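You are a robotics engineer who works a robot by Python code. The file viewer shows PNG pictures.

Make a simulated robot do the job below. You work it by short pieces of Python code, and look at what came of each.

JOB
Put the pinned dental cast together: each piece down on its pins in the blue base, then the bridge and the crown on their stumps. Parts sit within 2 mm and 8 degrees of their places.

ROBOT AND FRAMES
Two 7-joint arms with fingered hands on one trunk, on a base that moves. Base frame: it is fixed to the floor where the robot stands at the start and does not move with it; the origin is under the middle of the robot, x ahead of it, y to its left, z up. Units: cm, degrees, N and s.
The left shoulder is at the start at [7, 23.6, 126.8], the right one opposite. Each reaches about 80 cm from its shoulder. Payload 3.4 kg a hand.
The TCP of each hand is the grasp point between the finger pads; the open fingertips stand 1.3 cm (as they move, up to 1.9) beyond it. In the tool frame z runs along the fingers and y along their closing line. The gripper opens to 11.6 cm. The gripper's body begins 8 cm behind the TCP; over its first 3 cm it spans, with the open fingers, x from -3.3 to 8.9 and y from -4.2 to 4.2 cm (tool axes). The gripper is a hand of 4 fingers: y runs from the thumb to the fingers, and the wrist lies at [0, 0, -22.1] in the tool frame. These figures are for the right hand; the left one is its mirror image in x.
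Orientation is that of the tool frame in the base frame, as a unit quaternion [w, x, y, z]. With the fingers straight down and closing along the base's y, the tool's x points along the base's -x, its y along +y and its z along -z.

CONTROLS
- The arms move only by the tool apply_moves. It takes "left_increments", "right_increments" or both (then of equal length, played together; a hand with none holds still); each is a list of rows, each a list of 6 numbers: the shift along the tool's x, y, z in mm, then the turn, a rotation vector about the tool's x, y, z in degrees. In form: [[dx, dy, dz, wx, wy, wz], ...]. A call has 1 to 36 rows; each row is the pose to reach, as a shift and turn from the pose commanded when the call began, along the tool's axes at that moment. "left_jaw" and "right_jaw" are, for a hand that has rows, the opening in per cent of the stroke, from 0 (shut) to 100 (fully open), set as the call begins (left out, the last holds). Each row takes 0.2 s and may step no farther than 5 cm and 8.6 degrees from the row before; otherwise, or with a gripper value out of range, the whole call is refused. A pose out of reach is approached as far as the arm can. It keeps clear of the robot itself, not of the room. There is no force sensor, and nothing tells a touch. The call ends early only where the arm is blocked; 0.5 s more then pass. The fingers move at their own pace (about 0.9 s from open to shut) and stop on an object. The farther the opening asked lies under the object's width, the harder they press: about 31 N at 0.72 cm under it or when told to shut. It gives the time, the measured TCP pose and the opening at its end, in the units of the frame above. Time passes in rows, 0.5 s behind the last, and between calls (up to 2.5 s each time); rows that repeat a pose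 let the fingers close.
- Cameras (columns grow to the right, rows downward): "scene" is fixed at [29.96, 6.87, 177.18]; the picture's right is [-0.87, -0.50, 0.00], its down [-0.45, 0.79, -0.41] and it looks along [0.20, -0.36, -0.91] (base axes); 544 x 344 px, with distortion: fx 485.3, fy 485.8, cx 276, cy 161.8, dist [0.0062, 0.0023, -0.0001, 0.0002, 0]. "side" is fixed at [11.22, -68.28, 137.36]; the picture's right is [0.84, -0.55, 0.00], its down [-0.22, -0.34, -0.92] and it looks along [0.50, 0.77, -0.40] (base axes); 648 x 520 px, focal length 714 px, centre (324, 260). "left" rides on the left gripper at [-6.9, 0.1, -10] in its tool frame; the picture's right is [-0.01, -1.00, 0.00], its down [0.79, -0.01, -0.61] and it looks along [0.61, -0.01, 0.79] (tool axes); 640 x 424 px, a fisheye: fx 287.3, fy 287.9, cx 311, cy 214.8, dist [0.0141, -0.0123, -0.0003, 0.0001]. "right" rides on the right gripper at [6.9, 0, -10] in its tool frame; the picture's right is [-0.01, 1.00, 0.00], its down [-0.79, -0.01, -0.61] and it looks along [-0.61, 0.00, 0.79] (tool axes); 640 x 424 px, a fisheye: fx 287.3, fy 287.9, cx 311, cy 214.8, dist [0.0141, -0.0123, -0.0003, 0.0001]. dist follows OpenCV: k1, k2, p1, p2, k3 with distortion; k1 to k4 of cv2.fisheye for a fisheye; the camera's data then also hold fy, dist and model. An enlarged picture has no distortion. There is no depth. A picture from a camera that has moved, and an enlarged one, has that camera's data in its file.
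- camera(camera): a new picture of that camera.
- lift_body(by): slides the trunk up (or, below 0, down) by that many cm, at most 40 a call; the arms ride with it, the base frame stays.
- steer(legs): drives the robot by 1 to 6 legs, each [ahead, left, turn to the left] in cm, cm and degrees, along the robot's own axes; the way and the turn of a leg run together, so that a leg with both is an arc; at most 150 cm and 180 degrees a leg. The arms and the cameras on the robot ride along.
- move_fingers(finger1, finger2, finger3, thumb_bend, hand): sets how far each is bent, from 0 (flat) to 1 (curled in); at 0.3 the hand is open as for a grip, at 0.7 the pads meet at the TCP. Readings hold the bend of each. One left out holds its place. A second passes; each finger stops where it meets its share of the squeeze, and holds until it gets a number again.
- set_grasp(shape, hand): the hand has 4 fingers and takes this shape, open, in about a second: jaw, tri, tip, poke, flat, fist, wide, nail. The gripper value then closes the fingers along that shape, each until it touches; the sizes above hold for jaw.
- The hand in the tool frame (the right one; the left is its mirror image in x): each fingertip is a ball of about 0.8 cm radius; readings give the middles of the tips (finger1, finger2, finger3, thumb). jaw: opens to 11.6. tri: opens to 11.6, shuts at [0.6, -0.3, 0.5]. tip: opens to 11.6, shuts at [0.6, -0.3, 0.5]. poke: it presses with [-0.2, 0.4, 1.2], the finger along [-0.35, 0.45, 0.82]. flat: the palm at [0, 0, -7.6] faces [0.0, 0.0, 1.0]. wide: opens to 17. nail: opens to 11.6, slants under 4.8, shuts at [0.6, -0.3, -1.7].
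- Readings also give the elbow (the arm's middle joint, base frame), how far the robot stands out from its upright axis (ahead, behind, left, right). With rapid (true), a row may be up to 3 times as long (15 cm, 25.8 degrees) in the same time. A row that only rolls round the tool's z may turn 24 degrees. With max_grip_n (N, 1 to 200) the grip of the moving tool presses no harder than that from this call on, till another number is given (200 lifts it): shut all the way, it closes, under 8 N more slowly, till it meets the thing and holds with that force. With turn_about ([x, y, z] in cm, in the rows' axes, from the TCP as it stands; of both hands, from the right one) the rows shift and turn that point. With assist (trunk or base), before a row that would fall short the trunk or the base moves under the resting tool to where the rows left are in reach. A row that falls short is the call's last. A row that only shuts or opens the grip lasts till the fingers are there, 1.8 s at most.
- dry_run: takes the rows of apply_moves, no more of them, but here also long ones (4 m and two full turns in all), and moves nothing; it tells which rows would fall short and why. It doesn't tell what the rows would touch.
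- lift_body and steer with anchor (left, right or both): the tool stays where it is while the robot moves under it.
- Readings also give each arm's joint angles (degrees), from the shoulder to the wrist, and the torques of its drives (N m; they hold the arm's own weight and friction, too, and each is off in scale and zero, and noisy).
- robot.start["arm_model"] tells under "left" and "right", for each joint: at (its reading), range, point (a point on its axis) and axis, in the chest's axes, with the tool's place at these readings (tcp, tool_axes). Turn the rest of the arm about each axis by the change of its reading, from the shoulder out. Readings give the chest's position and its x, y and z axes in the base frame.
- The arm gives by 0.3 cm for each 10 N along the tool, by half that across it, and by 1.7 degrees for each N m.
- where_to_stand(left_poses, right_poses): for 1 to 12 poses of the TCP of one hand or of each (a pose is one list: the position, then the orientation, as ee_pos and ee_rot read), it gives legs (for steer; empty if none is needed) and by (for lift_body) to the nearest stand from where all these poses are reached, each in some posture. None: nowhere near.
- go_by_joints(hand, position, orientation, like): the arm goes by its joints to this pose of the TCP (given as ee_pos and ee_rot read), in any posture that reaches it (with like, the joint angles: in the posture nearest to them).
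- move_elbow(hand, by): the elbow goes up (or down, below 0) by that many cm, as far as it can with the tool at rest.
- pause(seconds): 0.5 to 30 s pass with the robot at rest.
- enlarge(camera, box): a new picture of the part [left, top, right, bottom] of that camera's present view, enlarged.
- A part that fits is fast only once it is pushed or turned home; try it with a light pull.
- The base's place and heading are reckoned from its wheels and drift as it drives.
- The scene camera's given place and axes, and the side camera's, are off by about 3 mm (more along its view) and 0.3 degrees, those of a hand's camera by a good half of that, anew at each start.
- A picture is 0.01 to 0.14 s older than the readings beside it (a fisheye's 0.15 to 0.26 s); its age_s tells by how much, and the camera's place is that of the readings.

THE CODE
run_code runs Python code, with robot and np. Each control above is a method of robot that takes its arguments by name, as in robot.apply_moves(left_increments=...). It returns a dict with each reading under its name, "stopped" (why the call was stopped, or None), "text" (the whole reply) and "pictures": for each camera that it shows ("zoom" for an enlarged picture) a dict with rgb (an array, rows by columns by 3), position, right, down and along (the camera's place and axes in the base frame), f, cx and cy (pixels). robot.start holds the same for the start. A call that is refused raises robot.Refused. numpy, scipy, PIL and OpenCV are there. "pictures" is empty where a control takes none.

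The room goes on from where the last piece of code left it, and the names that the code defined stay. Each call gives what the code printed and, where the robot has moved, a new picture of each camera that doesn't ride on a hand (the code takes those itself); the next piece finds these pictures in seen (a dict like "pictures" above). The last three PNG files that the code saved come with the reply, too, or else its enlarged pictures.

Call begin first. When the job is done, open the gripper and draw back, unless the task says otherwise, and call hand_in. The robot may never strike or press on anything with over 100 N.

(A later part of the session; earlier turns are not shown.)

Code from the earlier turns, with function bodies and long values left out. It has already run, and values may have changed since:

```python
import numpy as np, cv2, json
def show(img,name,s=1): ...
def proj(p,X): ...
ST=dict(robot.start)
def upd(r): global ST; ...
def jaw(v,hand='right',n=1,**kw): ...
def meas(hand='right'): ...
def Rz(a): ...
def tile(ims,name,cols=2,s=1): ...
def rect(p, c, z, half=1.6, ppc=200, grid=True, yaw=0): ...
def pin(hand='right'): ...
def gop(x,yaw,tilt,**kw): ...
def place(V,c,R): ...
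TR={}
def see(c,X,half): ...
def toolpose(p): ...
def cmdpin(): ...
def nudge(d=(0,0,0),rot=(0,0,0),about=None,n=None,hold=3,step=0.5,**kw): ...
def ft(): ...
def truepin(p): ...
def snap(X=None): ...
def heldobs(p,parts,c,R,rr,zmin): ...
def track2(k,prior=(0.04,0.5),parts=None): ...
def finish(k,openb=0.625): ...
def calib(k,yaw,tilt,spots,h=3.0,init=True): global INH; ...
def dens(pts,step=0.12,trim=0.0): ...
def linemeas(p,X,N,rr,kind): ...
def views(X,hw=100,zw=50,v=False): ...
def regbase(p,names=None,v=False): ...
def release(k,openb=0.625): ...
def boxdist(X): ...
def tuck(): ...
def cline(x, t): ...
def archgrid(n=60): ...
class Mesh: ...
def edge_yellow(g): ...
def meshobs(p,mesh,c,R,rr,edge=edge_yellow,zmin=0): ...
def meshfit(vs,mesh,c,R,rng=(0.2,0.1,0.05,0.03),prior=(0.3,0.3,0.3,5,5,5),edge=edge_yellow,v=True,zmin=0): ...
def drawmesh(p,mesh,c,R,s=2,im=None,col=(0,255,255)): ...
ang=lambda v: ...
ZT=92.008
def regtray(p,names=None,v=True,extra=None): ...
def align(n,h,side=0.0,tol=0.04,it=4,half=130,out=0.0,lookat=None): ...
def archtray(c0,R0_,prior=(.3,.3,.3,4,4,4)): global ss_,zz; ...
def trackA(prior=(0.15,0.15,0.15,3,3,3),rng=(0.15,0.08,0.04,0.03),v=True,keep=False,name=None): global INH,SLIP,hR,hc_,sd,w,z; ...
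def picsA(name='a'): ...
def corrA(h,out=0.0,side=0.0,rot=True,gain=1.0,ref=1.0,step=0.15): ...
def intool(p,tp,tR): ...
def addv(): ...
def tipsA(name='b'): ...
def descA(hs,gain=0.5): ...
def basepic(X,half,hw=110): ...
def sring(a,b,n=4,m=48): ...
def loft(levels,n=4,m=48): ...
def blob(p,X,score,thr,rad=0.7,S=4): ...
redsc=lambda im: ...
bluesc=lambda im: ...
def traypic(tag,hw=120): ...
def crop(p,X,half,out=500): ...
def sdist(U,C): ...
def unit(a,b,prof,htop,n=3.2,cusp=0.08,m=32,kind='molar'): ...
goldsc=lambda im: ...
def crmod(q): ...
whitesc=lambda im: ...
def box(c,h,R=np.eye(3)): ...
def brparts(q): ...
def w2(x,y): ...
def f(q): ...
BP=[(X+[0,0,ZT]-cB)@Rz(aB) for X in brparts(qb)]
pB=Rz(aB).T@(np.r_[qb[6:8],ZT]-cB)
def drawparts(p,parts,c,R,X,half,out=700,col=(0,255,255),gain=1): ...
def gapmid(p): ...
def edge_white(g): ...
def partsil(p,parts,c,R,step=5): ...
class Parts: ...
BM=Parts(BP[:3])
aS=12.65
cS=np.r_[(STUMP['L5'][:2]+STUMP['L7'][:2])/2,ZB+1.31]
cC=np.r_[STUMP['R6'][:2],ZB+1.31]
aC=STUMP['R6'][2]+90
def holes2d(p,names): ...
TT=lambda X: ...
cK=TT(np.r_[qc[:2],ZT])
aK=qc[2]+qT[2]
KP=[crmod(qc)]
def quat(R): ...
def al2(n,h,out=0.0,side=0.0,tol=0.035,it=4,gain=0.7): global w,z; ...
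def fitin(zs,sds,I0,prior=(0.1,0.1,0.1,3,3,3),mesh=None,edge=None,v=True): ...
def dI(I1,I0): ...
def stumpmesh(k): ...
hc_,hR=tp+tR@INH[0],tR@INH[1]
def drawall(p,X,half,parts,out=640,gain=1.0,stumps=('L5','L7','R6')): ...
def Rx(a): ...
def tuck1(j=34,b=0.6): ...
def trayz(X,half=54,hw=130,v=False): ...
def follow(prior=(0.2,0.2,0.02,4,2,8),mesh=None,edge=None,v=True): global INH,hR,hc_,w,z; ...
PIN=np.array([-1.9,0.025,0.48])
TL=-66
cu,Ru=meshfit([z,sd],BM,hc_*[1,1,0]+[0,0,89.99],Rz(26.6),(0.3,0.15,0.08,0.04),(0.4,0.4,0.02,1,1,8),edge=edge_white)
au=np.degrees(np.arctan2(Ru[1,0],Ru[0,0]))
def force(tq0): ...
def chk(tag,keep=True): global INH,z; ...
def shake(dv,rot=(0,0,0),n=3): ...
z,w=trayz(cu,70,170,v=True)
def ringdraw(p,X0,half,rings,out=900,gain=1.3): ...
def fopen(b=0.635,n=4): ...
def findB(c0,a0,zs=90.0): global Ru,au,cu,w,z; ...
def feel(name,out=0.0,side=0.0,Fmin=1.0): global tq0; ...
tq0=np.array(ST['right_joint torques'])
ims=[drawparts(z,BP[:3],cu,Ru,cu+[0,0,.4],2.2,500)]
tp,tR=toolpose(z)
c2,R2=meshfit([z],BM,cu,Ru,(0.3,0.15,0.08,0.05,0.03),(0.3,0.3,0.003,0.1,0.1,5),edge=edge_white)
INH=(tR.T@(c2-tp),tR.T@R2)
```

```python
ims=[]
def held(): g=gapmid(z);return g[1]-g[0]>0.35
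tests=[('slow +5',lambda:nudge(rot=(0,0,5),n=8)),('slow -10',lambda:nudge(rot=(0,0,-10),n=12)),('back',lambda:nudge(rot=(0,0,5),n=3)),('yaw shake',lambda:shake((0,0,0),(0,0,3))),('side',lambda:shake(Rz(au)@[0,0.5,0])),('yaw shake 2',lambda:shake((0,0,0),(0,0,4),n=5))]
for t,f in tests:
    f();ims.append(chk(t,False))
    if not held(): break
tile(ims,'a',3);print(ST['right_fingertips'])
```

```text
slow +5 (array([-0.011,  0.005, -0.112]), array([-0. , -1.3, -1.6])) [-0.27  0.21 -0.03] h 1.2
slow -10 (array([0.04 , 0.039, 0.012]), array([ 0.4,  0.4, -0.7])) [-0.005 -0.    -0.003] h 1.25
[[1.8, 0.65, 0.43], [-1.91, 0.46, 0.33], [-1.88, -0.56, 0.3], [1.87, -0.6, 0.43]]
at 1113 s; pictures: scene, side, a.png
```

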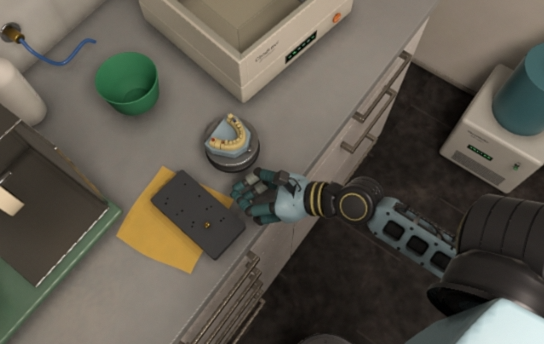

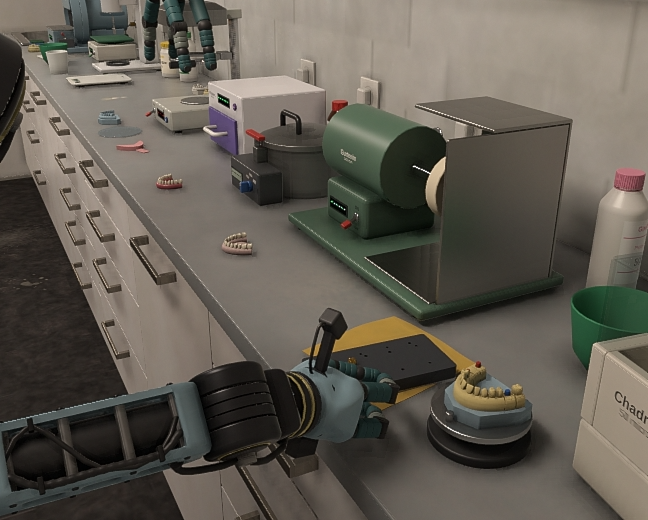

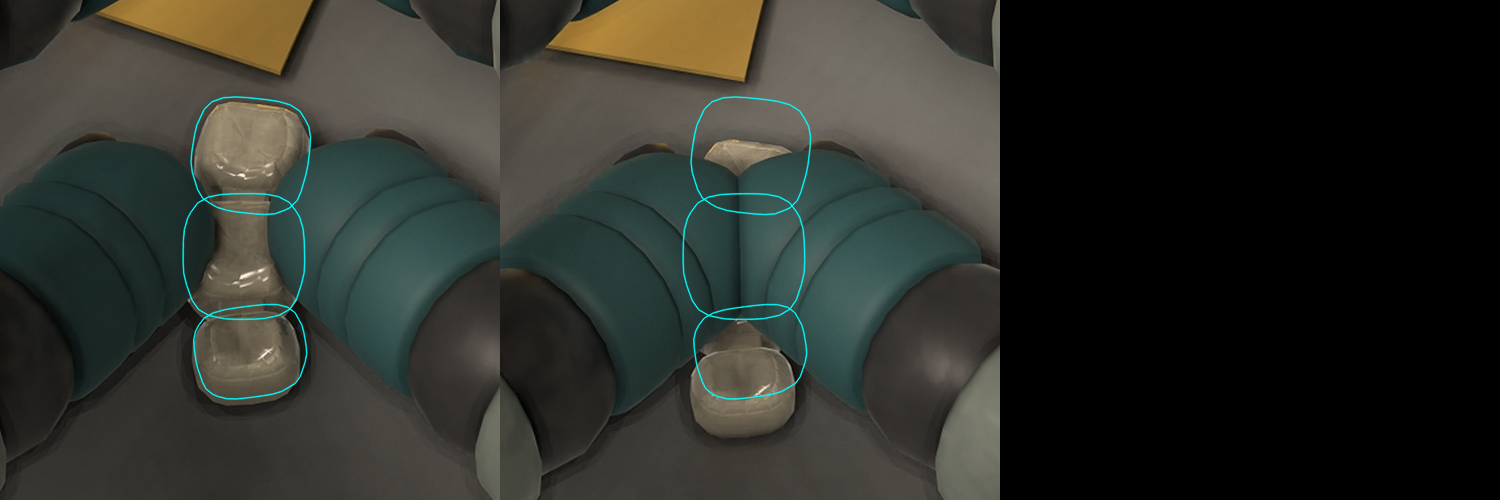

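```python
jaw(16,n=6,max_grip_n=5);nudge((0,0,1.8),step=0.3)
findB(cu+Rz(au)@[-0.15,0,0],au-3)
nudge((-1.0,3.0,2.0),step=0.6);jaw(45,n=4);upd(robot.pause(seconds=0.8))
K0=np.array([49.2,-13.25,ZT]);zk,wk=trayz(K0,60,170,v=True)
tile([drawparts(z,BP[:3],cu,Ru,cu,2.2,800),np.clip(rect(zk,K0,ZT,2.0,200)*1.8,0,255).astype(np.uint8)],'a',2)
```

```text
meshfit [(169, 0.005, 0.008)]
bridge [ 50.263 -17.216  90.   ] 15.362569164974014
regtray 10 0.033 [-0.014  0.104  0.05   0.013  0.007 -0.024]
at 1122 s; pictures: scene, side, a.png
```

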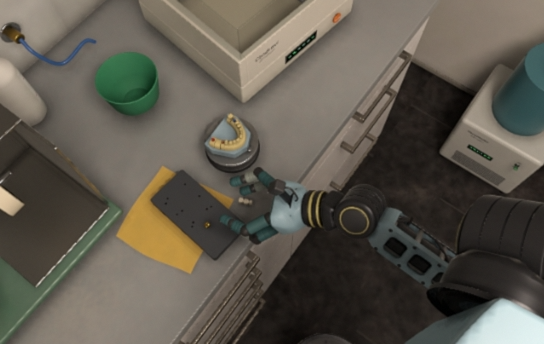

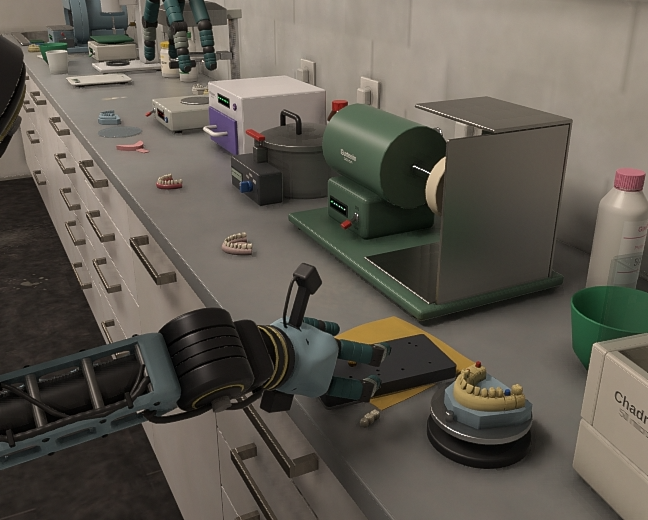

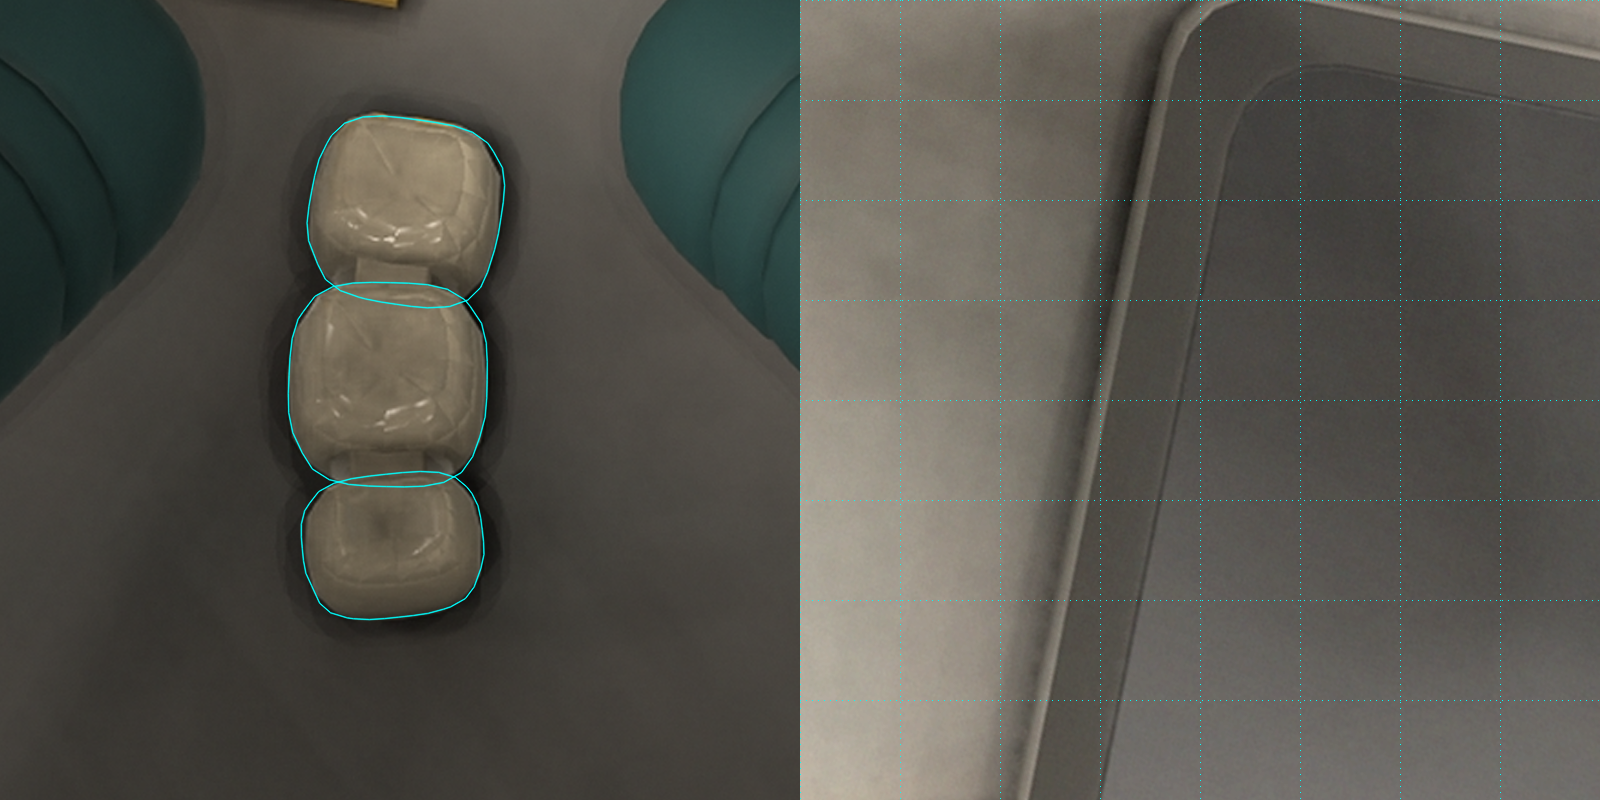

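```python
jaw(16,n=4)
gop(TR['bridge'][0]+[0,0,2.4],180+au,TL,step=0.5,hold=2)
findB(cu,au)
d=al2('bridge',1.2,it=2);tq0=np.array(ST['right_joint torques']);d=al2('bridge',0.88,it=3,tol=0.03,gain=0.6)
for i in range(4):
    nudge(Rz(au)@[-0.4*d[0],-0.4*d[1],-0.05]);d=al2('bridge',0,it=1);F=force(tq0);print('   F',F.round(1))
    if F[2]>0.35 or d[2]<0.8: break
jaw(0,n=7,max_grip_n=3);d=al2('bridge',0,it=1);print('F',force(tq0).round(1),np.round(gapmid(z),2),ST['right_fingertips'],ST['right_grip_width'])
ims=[drawparts(z,BP[:3],cu,Ru,cu+[0,0,.4],2.2,500)]
tp,tR=toolpose(z);c2,R2=meshfit([z],BM,cu,Ru,(0.3,0.15,0.08,0.05,0.03),(0.3,0.3,0.003,0.1,0.1,5),edge=edge_white)
INH=(tR.T@(c2-tp),tR.T@R2);INH0=INH;print('pinch in bridge frame',R2.T@(truepin(z)-c2))
ims.append(chk('down',False));Zdown=z;nudge((0,0,0.45),step=0.09);ims.append(chk('lifted',False));Zlift=z;tile(ims,'a',3)
```

```text
right at [ 50.62 -17.15  94.19] err [ 0.123 -0.085 -0.141] [-0.045  0.058  0.107] q [-37.1, 4.1, 12.0, 125.7, 52.0, -32.4, 43.5]
meshfit [(167, 0.006, 0.008)]
bridge [ 50.274 -17.203  90.   ] 15.421278318378763
pinch in part frame [0.023 0.03  2.396] read h 2.25 cmd 2.4 tq [0.32, 1.06, 0.44, 5.2, 0.28, 0.53, -0.04]
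pinch in part frame [ 0.049 -0.013  1.175] read h 1.16 cmd 1.2 tq [0.35, 1.01, 0.52, 5.16, 0.28, 0.51, -0.03]
pinch in part frame [ 0.048 -0.012  1.174] read h 1.15 cmd 1.2 tq [0.34, 1.3, 0.58, 5.17, 0.25, 0.51, -0.03]
pinch in part frame [-0.061  0.004  0.893] read h 0.93 cmd 0.91 tq [0.36, 1.08, 0.54, 5.12, 0.28, 0.5, -0.03]
pinch in part frame [-0.061  0.003  0.902] read h 0.92 cmd 0.9 tq [0.27, 1.16, 0.59, 5.14, 0.27, 0.48, -0.03]
pinch in part frame [-0.051 -0.013  0.855] read h 0.88 cmd 0.85 tq [0.4, 1.13, 0.61, 5.12, 0.3, 0.5, -0.05]
   F [-0.1  0.1  0.1]
pinch in part frame [-0.009  0.01   0.796] read h 0.73 cmd 0.8 tq [-0.43, 1.35, 0.56, 4.97, 0.25, 0.28, 0.0]
   F [ 2.5  0.2 -0.4]
pinch in part frame [-0.033  0.033  0.826] read h 0.77 cmd 0.8 tq [-0.27, 1.23, 0.72, 4.17, 0.07, 0.3, -0.05]
F [-0.1  0.5  2.1] [-0.17  0.38  0.11] [[1.88, 0.7, 0.35], [-1.9, 1.07, 0.6], [-1.88, -0.97, 0.52], [1.96, -0.55, 0.45]] 0.0
meshfit [(116, 0.004, 0.007)]
pinch in bridge frame [-0.148  0.157  0.827]
down (array([ 0.055, -0.004, -0.098]), array([-0.3, -2.5, -0. ])) [-0.17   0.38   0.105] h 0.77
lifted (array([ 0.036, -0.017, -0.1  ]), array([-0.7, -2.2,  0.2])) [-0.155  0.385  0.115] h 1.18
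at 1144 s; pictures: scene, side, a.png
```

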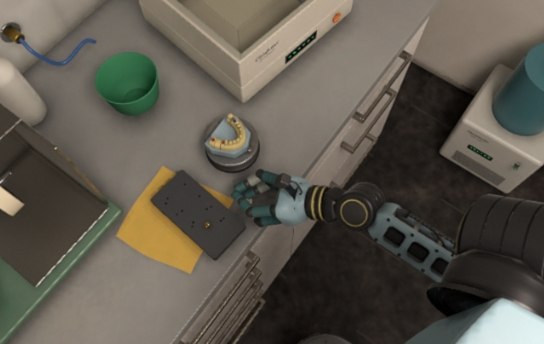

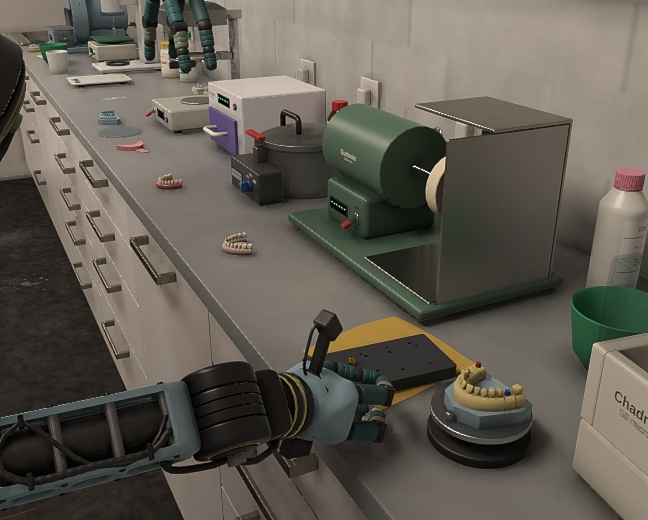

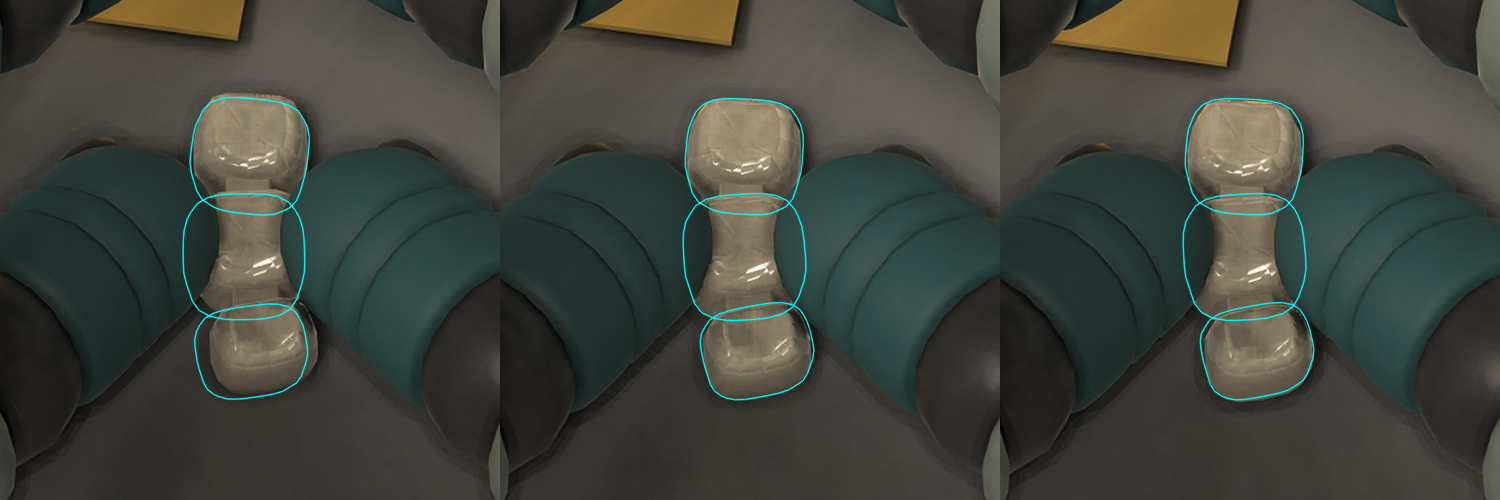

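```python
def flow(p,p0,I):
    # shift of the held part between two hand-camera pictures, in tool-fixed crops (cm in the picture plane) and scale
    A=[]
    for q in(p0,p):
        t=intool(q,*toolpose(q));im,M=crop(t,I[0]+I[1]@[0,0,.6],1.7,340);A.append(cv2.cvtColor(im,cv2.COLOR_RGB2GRAY).astype(np.float32))
    m=np.zeros((340,340),np.uint8)
    for X in FLOWP:
        U=proj(t,place(X,*I))@M[:,:2].T+M[:,2];cv2.fillConvexPoly(m,cv2.convexHull(U.astype(np.int32)),1)
    m=cv2.dilate(m,np.ones((9,9),np.uint8));g=im.astype(int);m[cv2.dilate(((g[...,1]-g[...,0])>4).astype(np.uint8),np.ones((7,7),np.uint8))>0]=0
    A=[np.log(cv2.GaussianBlur(a,(0,0),1)+20) for a in A];A=[a-cv2.GaussianBlur(a,(0,0),8) for a in A]
    W=np.eye(2,3,dtype=np.float32)
    try: cc,W=cv2.findTransformECC(A[0],A[1],W,cv2.MOTION_AFFINE,(3,100,1e-5),m,1)
    except cv2.error: return None
    return np.r_[(W@[170,170,1]-170)/100,W[1,1],np.degrees(W[0,1]),cc].round(3)
FLOWP=[BP[0],BP[2]]
def chk2(tag):
    im=chk(tag,False);print('      flow',flow(z,Zlift,INH0));return im
ims=[]
for i in range(3):
    nudge((0,0,0.9),step=0.075);ims.append(chk2('up'))
    if not held() or dI(fitin([z],[],INH,v=False),INH0)[0][2]<-0.16: break
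tile(ims,'a',3);print(ST['right_joint angles'])
```

```text
up (array([ 0.038, -0.019, -0.106]), array([-0.9, -2.2,  0.2])) [-0.155  0.385  0.115] h 2.03
      flow [ 0.001  0.001  1.    -0.035  0.933]
up (array([ 0.035, -0.013, -0.096]), array([-0.5, -2.2,  0.5])) [-0.155  0.385  0.115] h 2.83
      flow [ 0.001  0.001  0.999 -0.057  0.895]
up (array([ 0.028, -0.019, -0.09 ]), array([-1.3, -1.7,  0.5])) [-0.15   0.385  0.117] h 3.87
      flow [ 0.001  0.001  1.    -0.051  0.815]
[-37.2, 3.4, 12.9, 128.7, 50.0, -34.9, 46.0]
at 1156 s; pictures: scene, side, a.png
```

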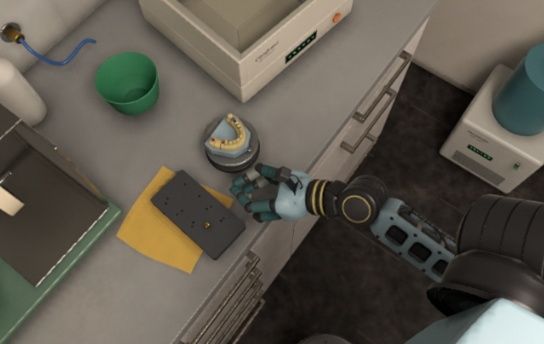

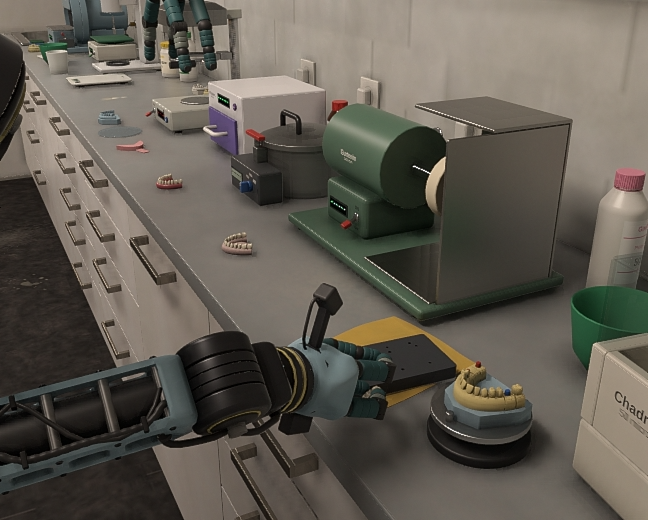

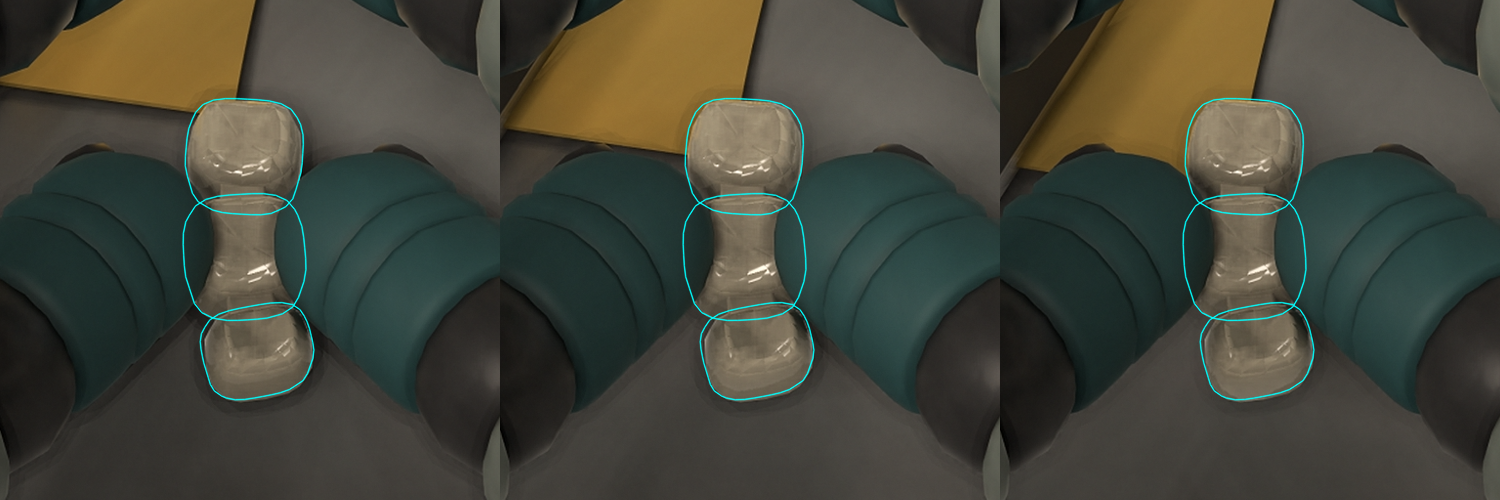

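```python
tp,tR=meas();pc=tp+tR@INH0[0]+tR@INH0[1]@pB;D=np.r_[cK[:2]-pc[:2],0];print(pc,D)
ims=[]
for i,fr in enumerate((0.25,0.25,0.25)):
    nudge(D*fr+[0,0,0.3 if i==0 else 0],step=0.085);ims.append(chk2('over'))
    if not held(): break
tile(ims,'a',3);print(ST['right_joint angles'])
```

```text
[ 50.279 -17.421  93.043] [3.239 8.143 0.   ]
over (array([ 0.033, -0.014, -0.098]), array([ 0.2, -2.2,  0.1])) [-0.15   0.38   0.115] h 4.19
      flow [ 0.002  0.002  1.    -0.029  0.841]
over (array([ 0.024, -0.01 , -0.085]), array([ 0.6, -1.7,  0.4])) [-0.15   0.38   0.115] h 4.18
      flow [0.003 0.004 0.999 0.005 0.923]
over (array([ 0.036, -0.019, -0.113]), array([-0.8, -2.2,  0.1])) [-0.145  0.38   0.117] h 4.21
      flow [ 0.002  0.007  0.999 -0.217  0.912]
[-32.0, -7.0, 4.5, 127.9, 33.5, -37.1, 49.1]
at 1176 s; pictures: scene, side, a.png
```

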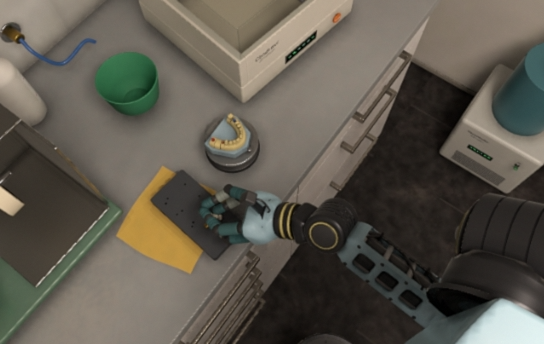

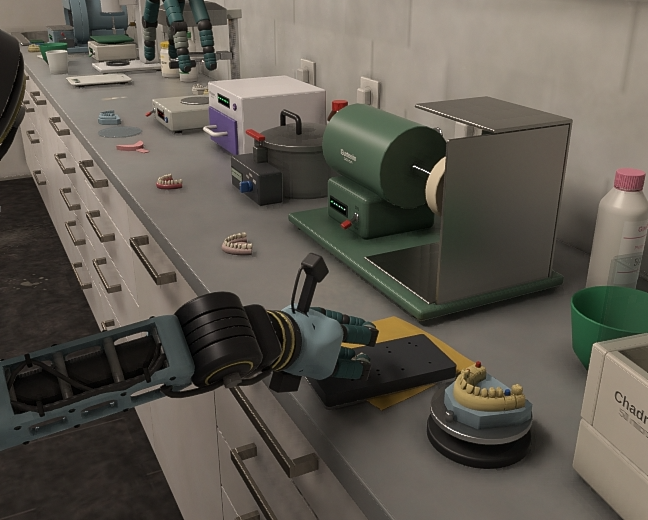

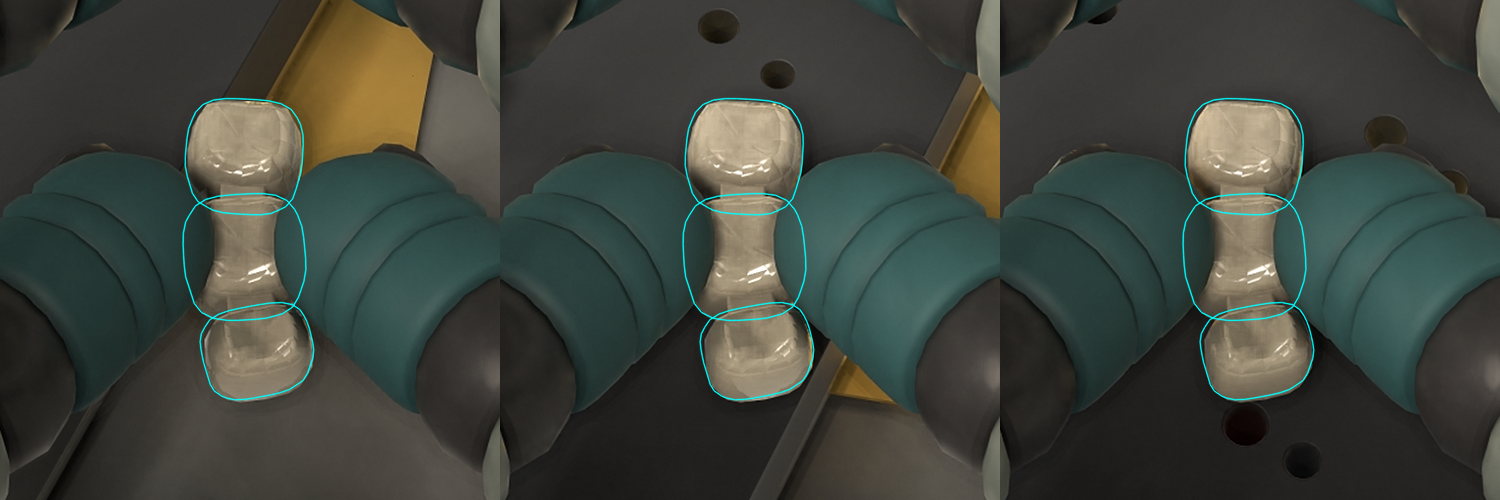

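```python
def where(hw=150):
    global z,w,hc_,hR
    upd(robot.pause(seconds=0.7));tp,tR=meas();z,w=trayz(tp+tR@INH[0]+[0,0,.4],54,hw,v=True);tp,tR=toolpose(z);hc_,hR=tp+tR@INH[0],tR@INH[1]
    return hc_+hR@[-0.1,0.05,0]
for i in range(3):
    X=where();D=np.r_[cK[:2],ZT+0.87+0.25]-X;print('off',D,'flow',flow(z,Zlift,INH0))
    if np.abs(D).max()<0.05: break
    nudge(D*(1 if i==0 else 0.7),step=0.08)
X=where();sd=see('side',cK+[0,0,1],54);sc=see('scene',cK+[0,0,1],46)
im=drawparts(sd,KP,cK,Rz(aK),cK+[0,0,.8],2.5,640,gain=1.6)
tile([w,drawparts(z,KP,cK,Rz(aK),X+[0,0,.4],2.2,640),im],'a',3)
```

```text
regtray 3 0.035 [-0.045  0.032  0.023  0.019 -0.007  0.052]
off [ 0.802  1.813 -0.279] flow [ 0.002  0.007  0.999 -0.219  0.911]
regtray 5 0.036 [-0.067  0.024  0.057  0.025 -0.036  0.044]
off [ 0.023 -0.029  0.058] flow [ 0.001  0.008  0.999 -0.256  0.878]
regtray 5 0.035 [-0.06   0.019  0.05   0.023 -0.043  0.046]
off [ 0.006 -0.045  0.004] flow [ 0.001  0.008  0.998 -0.255  0.878]
regtray 5 0.034 [-0.06   0.018  0.053  0.015 -0.039  0.04 ]
at 1185 s; pictures: scene, side, a.png
```

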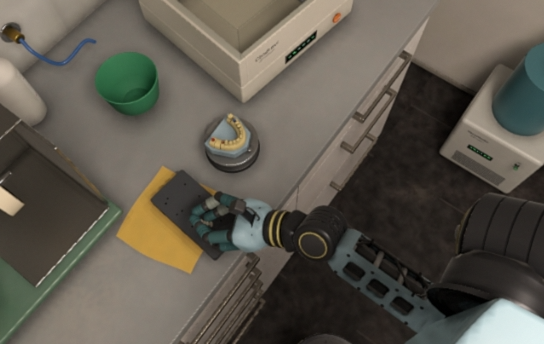

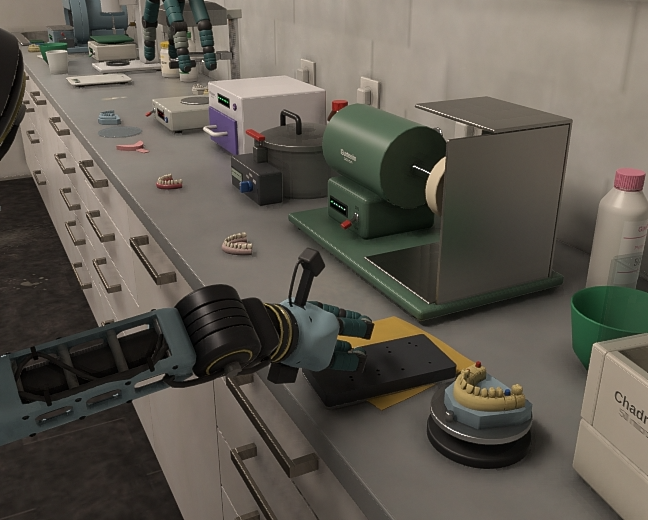

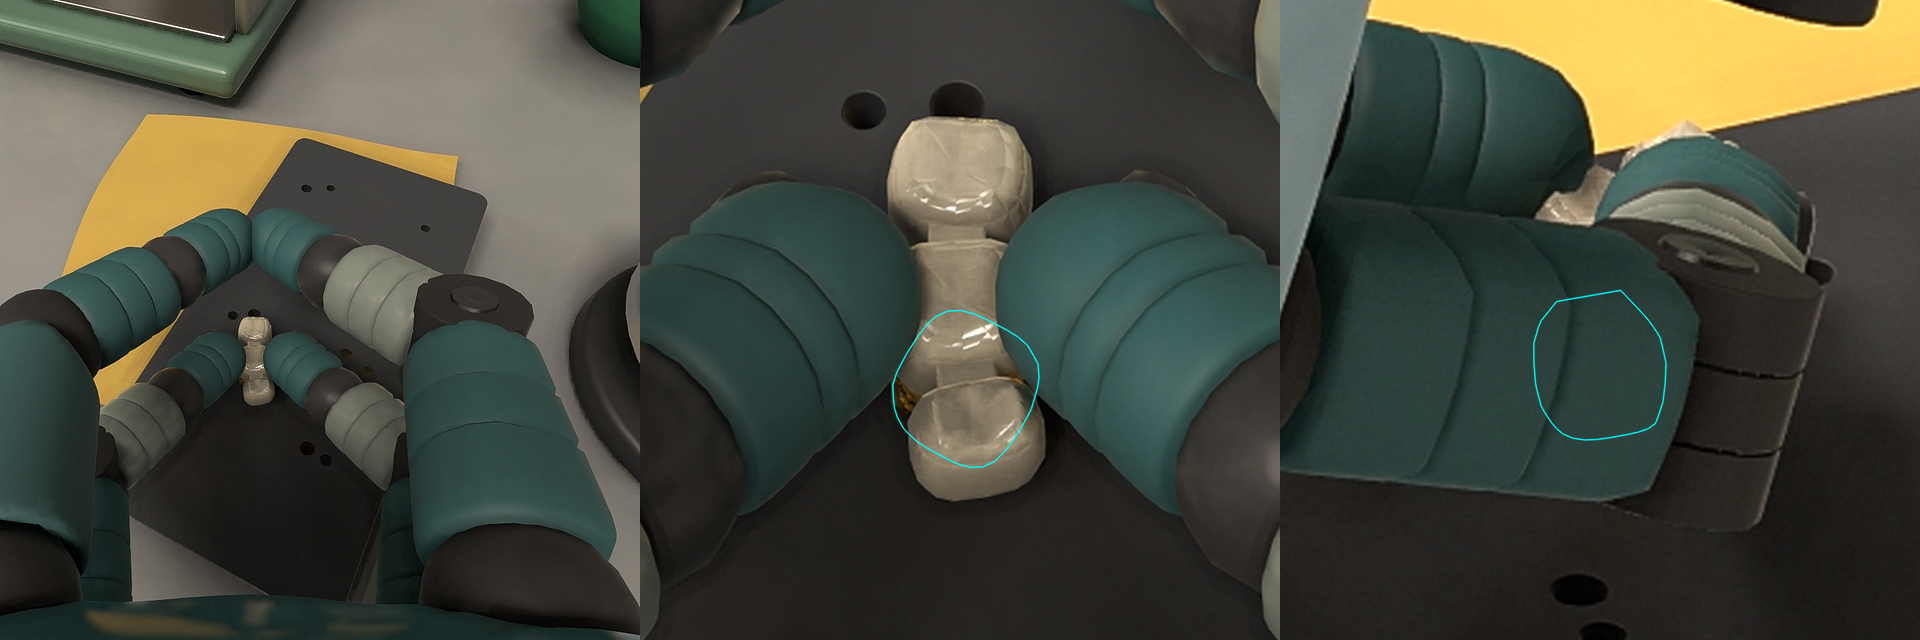

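```python
tq0=np.array(ST['right_joint torques']);ims=[]
for i in range(7):
    D=np.r_[cK[:2],0]-X;nudge([0.3*D[0],0.3*D[1],-0.1],step=0.05);X=where();F=force(tq0)
    I=fitin([z],[],INH0,prior=(0.2,0.2,0.3,4,4,4),v=False)
    print('   bottom if no slip',round(X[2]-ZT,2),'F',F.round(1),'flow',flow(z,Zlift,INH0),dI(I,INH0),np.round(gapmid(z),2))
    ims.append(drawparts(z,BP[:3],hc_,hR,X+[0,0,.4],2.2,450))
    if F[2]>9 or X[2]-ZT<0.87-0.33 or not held(): break
tile(ims,'a',4)
```

```text
regtray 4 0.042 [-0.063  0.023  0.048  0.027 -0.078  0.035]
   bottom if no slip 1.06 F [-0.4 -0.1  0.3] flow [ 0.001  0.008  0.999 -0.254  0.877] (array([ 0.053, -0.023, -0.148]), array([-1.1, -2.7, -0.1])) [-0.15  0.37  0.11]
regtray 5 0.043 [-0.035  0.157  0.051  0.021 -0.056  0.046]
   bottom if no slip 0.94 F [-0.2 -0.1  0.2] flow [ 0.     0.008  0.999 -0.259  0.887] (array([ 0.056, -0.024, -0.152]), array([-1.3, -2.8, -0.1])) [-0.15  0.37  0.11]
regtray 5 0.042 [ 0.096  0.229  0.024  0.017 -0.03   0.036]
   bottom if no slip 0.9 F [-0.2  0.   0.1] flow [ 0.001  0.008  0.999 -0.255  0.887] (array([ 0.054, -0.02 , -0.149]), array([-0.9, -2.8, -0.1])) [-0.15  0.37  0.11]
regtray 5 0.035 [-0.028  0.093  0.155  0.033 -0.089  0.036]
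   bottom if no slip 0.81 F [-0.1  0.6  2.6] flow [-0.012 -0.024  1.003 -0.462  0.917] (array([ 0.07 , -0.003, -0.104]), array([-0.4, -3.2, -0.2])) [-0.16  0.37  0.11]
regtray 5 0.044 [-0.032  0.086  0.152  0.038 -0.06   0.048]
   bottom if no slip 0.78 F [ 0.3 -0.1  3.7] flow [-0.001 -0.039  1.004 -0.433  0.908] (array([ 0.083, -0.039, -0.094]), array([-3.2, -3.5, -0.3])) [-0.15  0.38  0.11]
regtray 5 0.035 [-0.137  0.156 -0.042  0.034  0.008  0.101]
   bottom if no slip 0.74 F [ 0.6 -0.2  5.3] flow [ 0.003 -0.061  1.005 -0.418  0.896] (array([ 0.085, -0.033, -0.05 ]), array([-2.1, -3.4, -0.2])) [-0.16  0.39  0.12]
regtray 5 0.047 [-0.14   0.149 -0.044  0.027  0.048  0.027]
   bottom if no slip 0.72 F [ 0.2 -0.5  6.2] flow [ 0.01  -0.056  1.007 -0.307  0.885] (array([ 0.069, -0.037, -0.036]), array([-1.9, -3.1, -0.1])) [-0.16  0.39  0.12]
at 1199 s; pictures: scene, side, a.png
```

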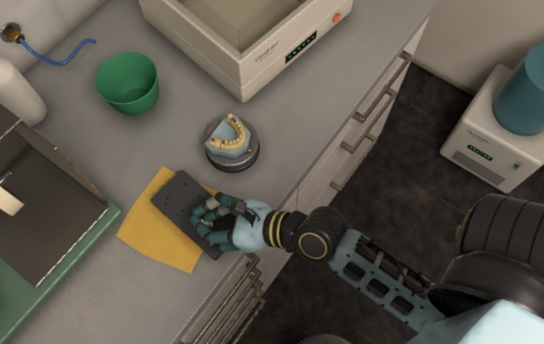

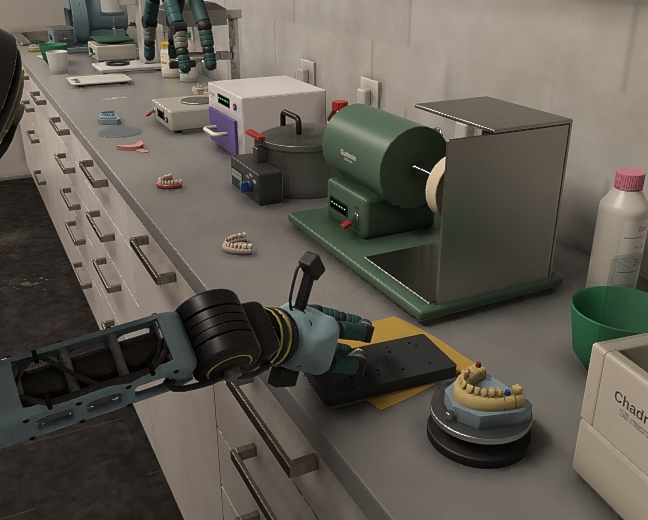

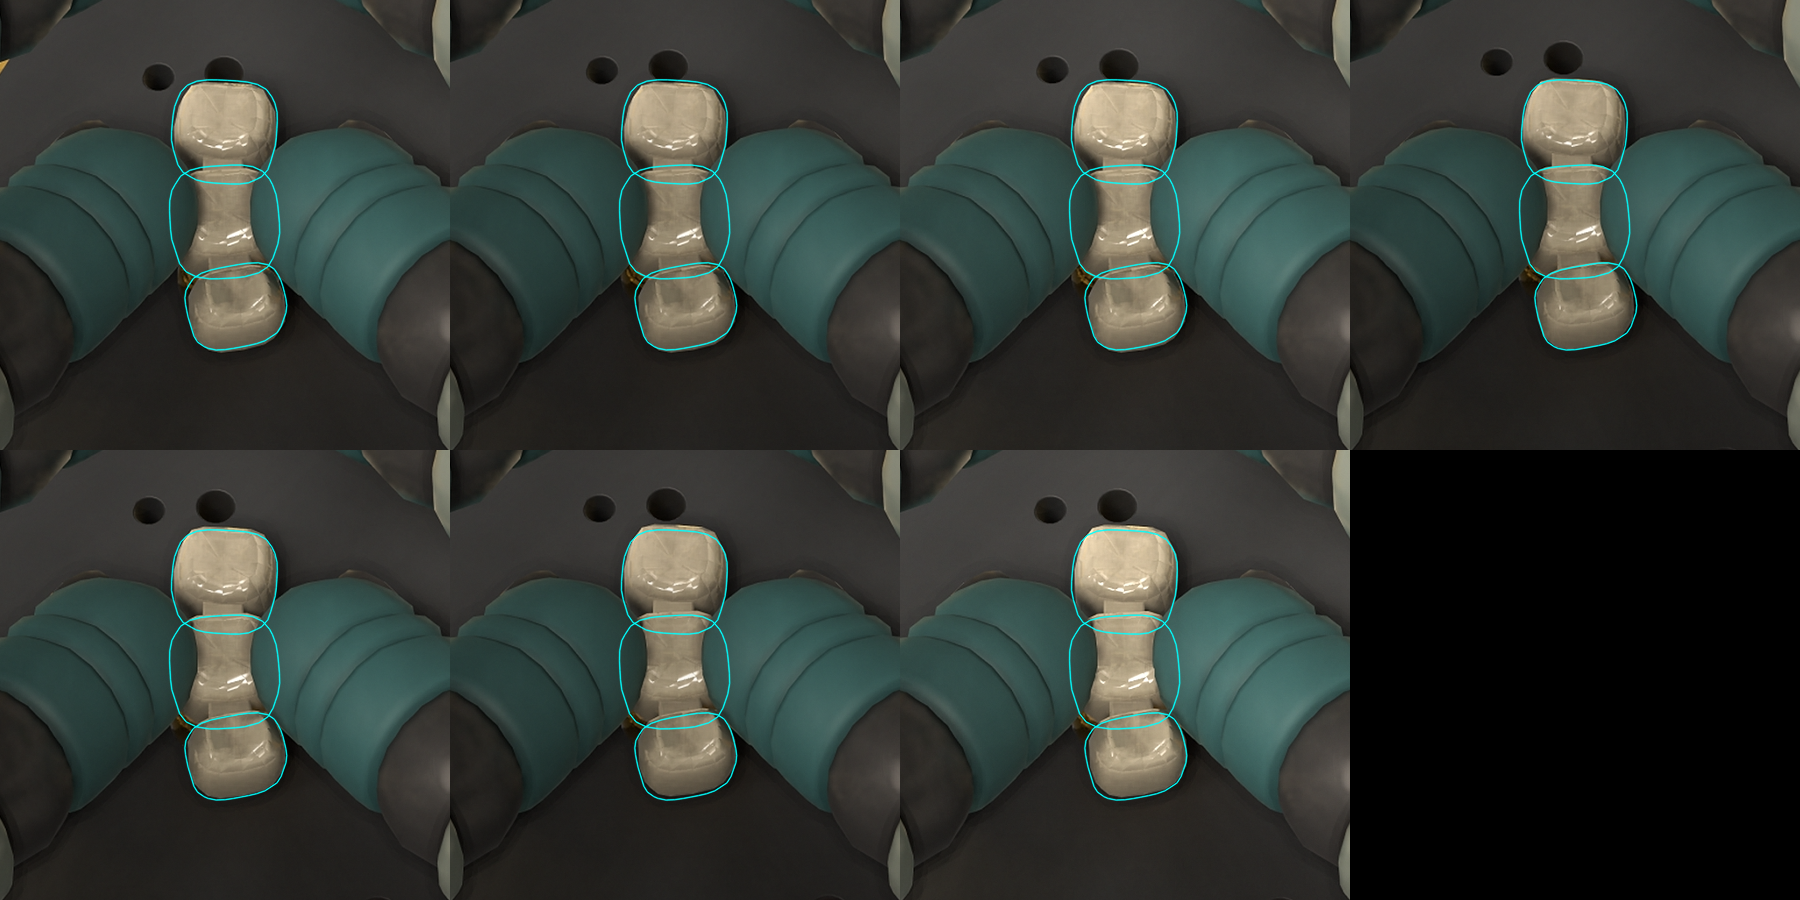

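```python
nudge((0,0,0.5),step=0.06);X=where();print('flow',flow(z,Zlift,INH0),round(X[2]-ZT,2),force(tq0).round(1))
INH=fitin([z],[],INH0,prior=(0.1,0.1,0.02,1,1,3),v=False);print(dI(INH,INH0))
def com(): return hc_+hR@[0.0,0.04,0]
for i in range(3):
    X=where();D=np.r_[cK[:2],ZT+1.0]-com();print('off',D)
    if np.abs(D[:2]).max()<0.04: break
    nudge(D*0.8,step=0.06)
tq0=np.array(ST['right_joint torques'])
for i in range(6):
    D=np.r_[cK[:2],0]-com();nudge([0.3*D[0],0.3*D[1],-0.06],step=0.05);X=where();F=force(tq0);print('   bottom',round(X[2]-ZT,2),'F',F.round(1),(np.r_[cK[:2],0]-com())[:2])
    if F[2]>0.7: break
show(drawparts(z,BP[:3],hc_,hR,X+[0,0,.4],2.2,640),'a')
```

```text
regtray 4 0.027 [0.006 0.206 0.043 0.029 0.032 0.055]
flow [ 0.005 -0.003  0.999 -0.183  0.883] 0.93 [-0.1  0.1  0.1]
(array([-0.003, -0.016, -0.024]), array([ 0.2, -0.3,  0. ]))
regtray 5 0.025 [0.007 0.207 0.041 0.034 0.031 0.05 ]
off [-0.115  0.001  0.099]
regtray 5 0.031 [-0.03   0.131  0.034  0.021  0.004  0.057]
off [-0.078  0.007  0.005]
regtray 5 0.055 [ 0.006  0.024 -0.042  0.049  0.011  0.047]
off [ 0.046 -0.047 -0.049]
regtray 5 0.035 [ 0.109  0.078 -0.087  0.016  0.004  0.047]
   bottom 0.93 F [-0.4 -0.   0.2] [-0.037  0.01 ]
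regtray 5 0.043 [ 0.09   0.063  0.076  0.056 -0.009  0.053]
   bottom 0.81 F [ 0.2 -0.1  1.1] [-0.049 -0.006]
at 1212 s; pictures: scene, side, a.png
```

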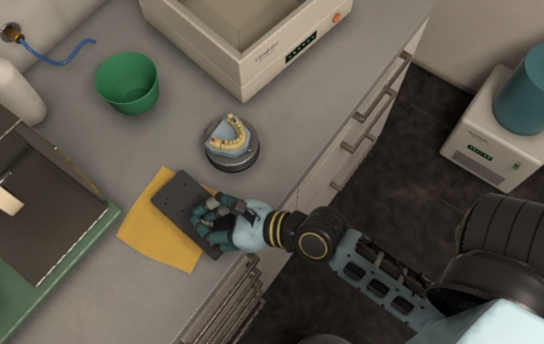

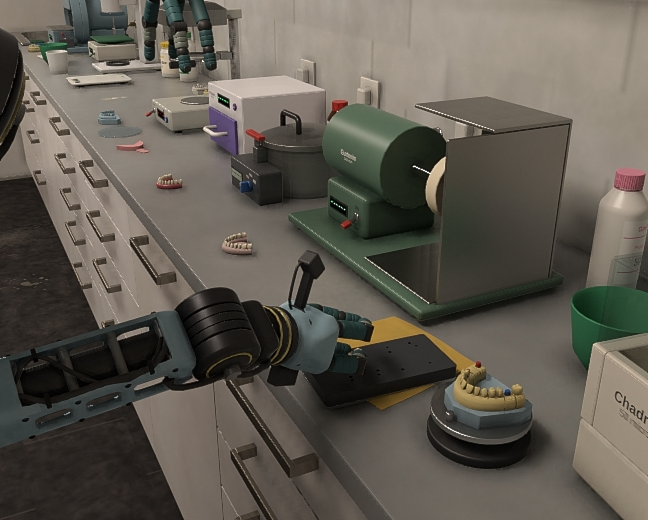

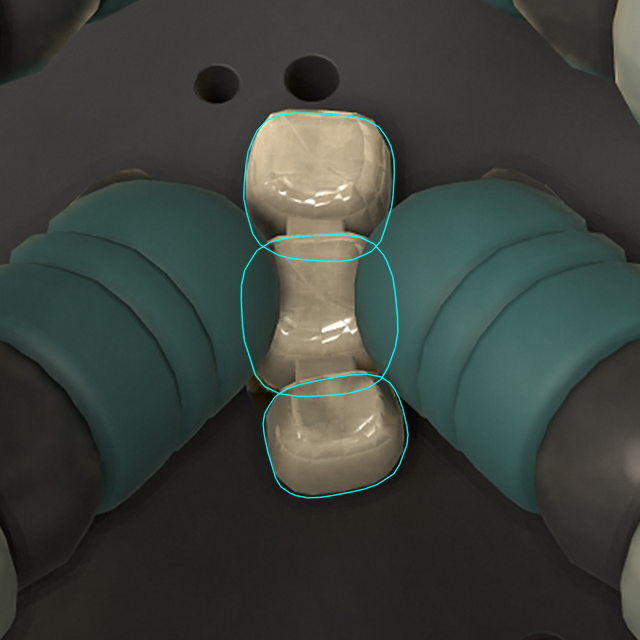

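```python
import inspect
print(len(BP),[np.array(b).shape for b in BP],[ (np.array(b).min(0).round(2),np.array(b).max(0).round(2)) for b in BP])
print(len(KP),[ (np.array(b).min(0).round(2),np.array(b).max(0).round(2)) for b in KP])
print(cS,aS,cC,aC,cK,aK,PIN,pB)
```

```text
5 [(194, 3), (196, 3), (196, 3), (8, 3), (8, 3)] [(array([-1.29, -0.48,  0.  ]), array([-0.61,  0.48,  0.88])), (array([-0.58, -0.47,  0.  ]), array([0.45, 0.59, 0.9 ])), (array([ 0.46, -0.54,  0.  ]), array([1.44, 0.54, 0.87])), (array([-0.77, -0.22,  0.38]), array([-0.25,  0.28,  0.62])), (array([ 0.12, -0.22,  0.38]), array([0.77, 0.28, 0.62]))]
1 [(array([-0.47, -0.48,  0.  ]), array([0.47, 0.48, 0.87]))]
[ 59.41  -22.952  96.536] 12.65 [ 59.057 -28.151  96.536] -19.756078218549774 [53.518 -9.278 92.008] -14.993953388362886 [-1.9    0.025  0.48 ] [-0.068  0.058  0.   ]
at 1212 s; pictures: none, as the robot has not moved
```

```python
upd(robot.pause(seconds=0.6))
z,w=trayz(cK+[0,0,1.2],54)
sd=see('side',cK+[0,0,1.2],40)
a=robot.camera(camera='right')['pictures']['right']
ims=[crop(z,cK+[0,0,1.2],2.5,600)[0],crop(sd,cK+[0,0,1.2],3.0,600)[0]]
tile(ims,'a.png')
show(a['rgb'],'b.png',2)
print(truepin(z),pin(),cmdpin(),gapmid(z),ST['right_joint angles'],ST['right_grip_width'],ST['right_fingertips'])
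```

```text
[53.386 -9.187 93.664] [53.296 -9.254 93.589] [53.324 -9.315 93.739] (np.float64(-0.1400000000000441), np.float64(0.3849999999999447), np.float64(0.12249999999995032)) [-30.7, -7.4, 1.2, 125.8, 28.8, -35.1, 51.9] 0.0 [[1.88, 0.7, 0.35], [-1.91, 1.04, 0.51], [-1.95, -0.9, 0.51], [1.96, -0.55, 0.45]]
at 1212 s; pictures: scene, side, a.png.png, b.png.png
```

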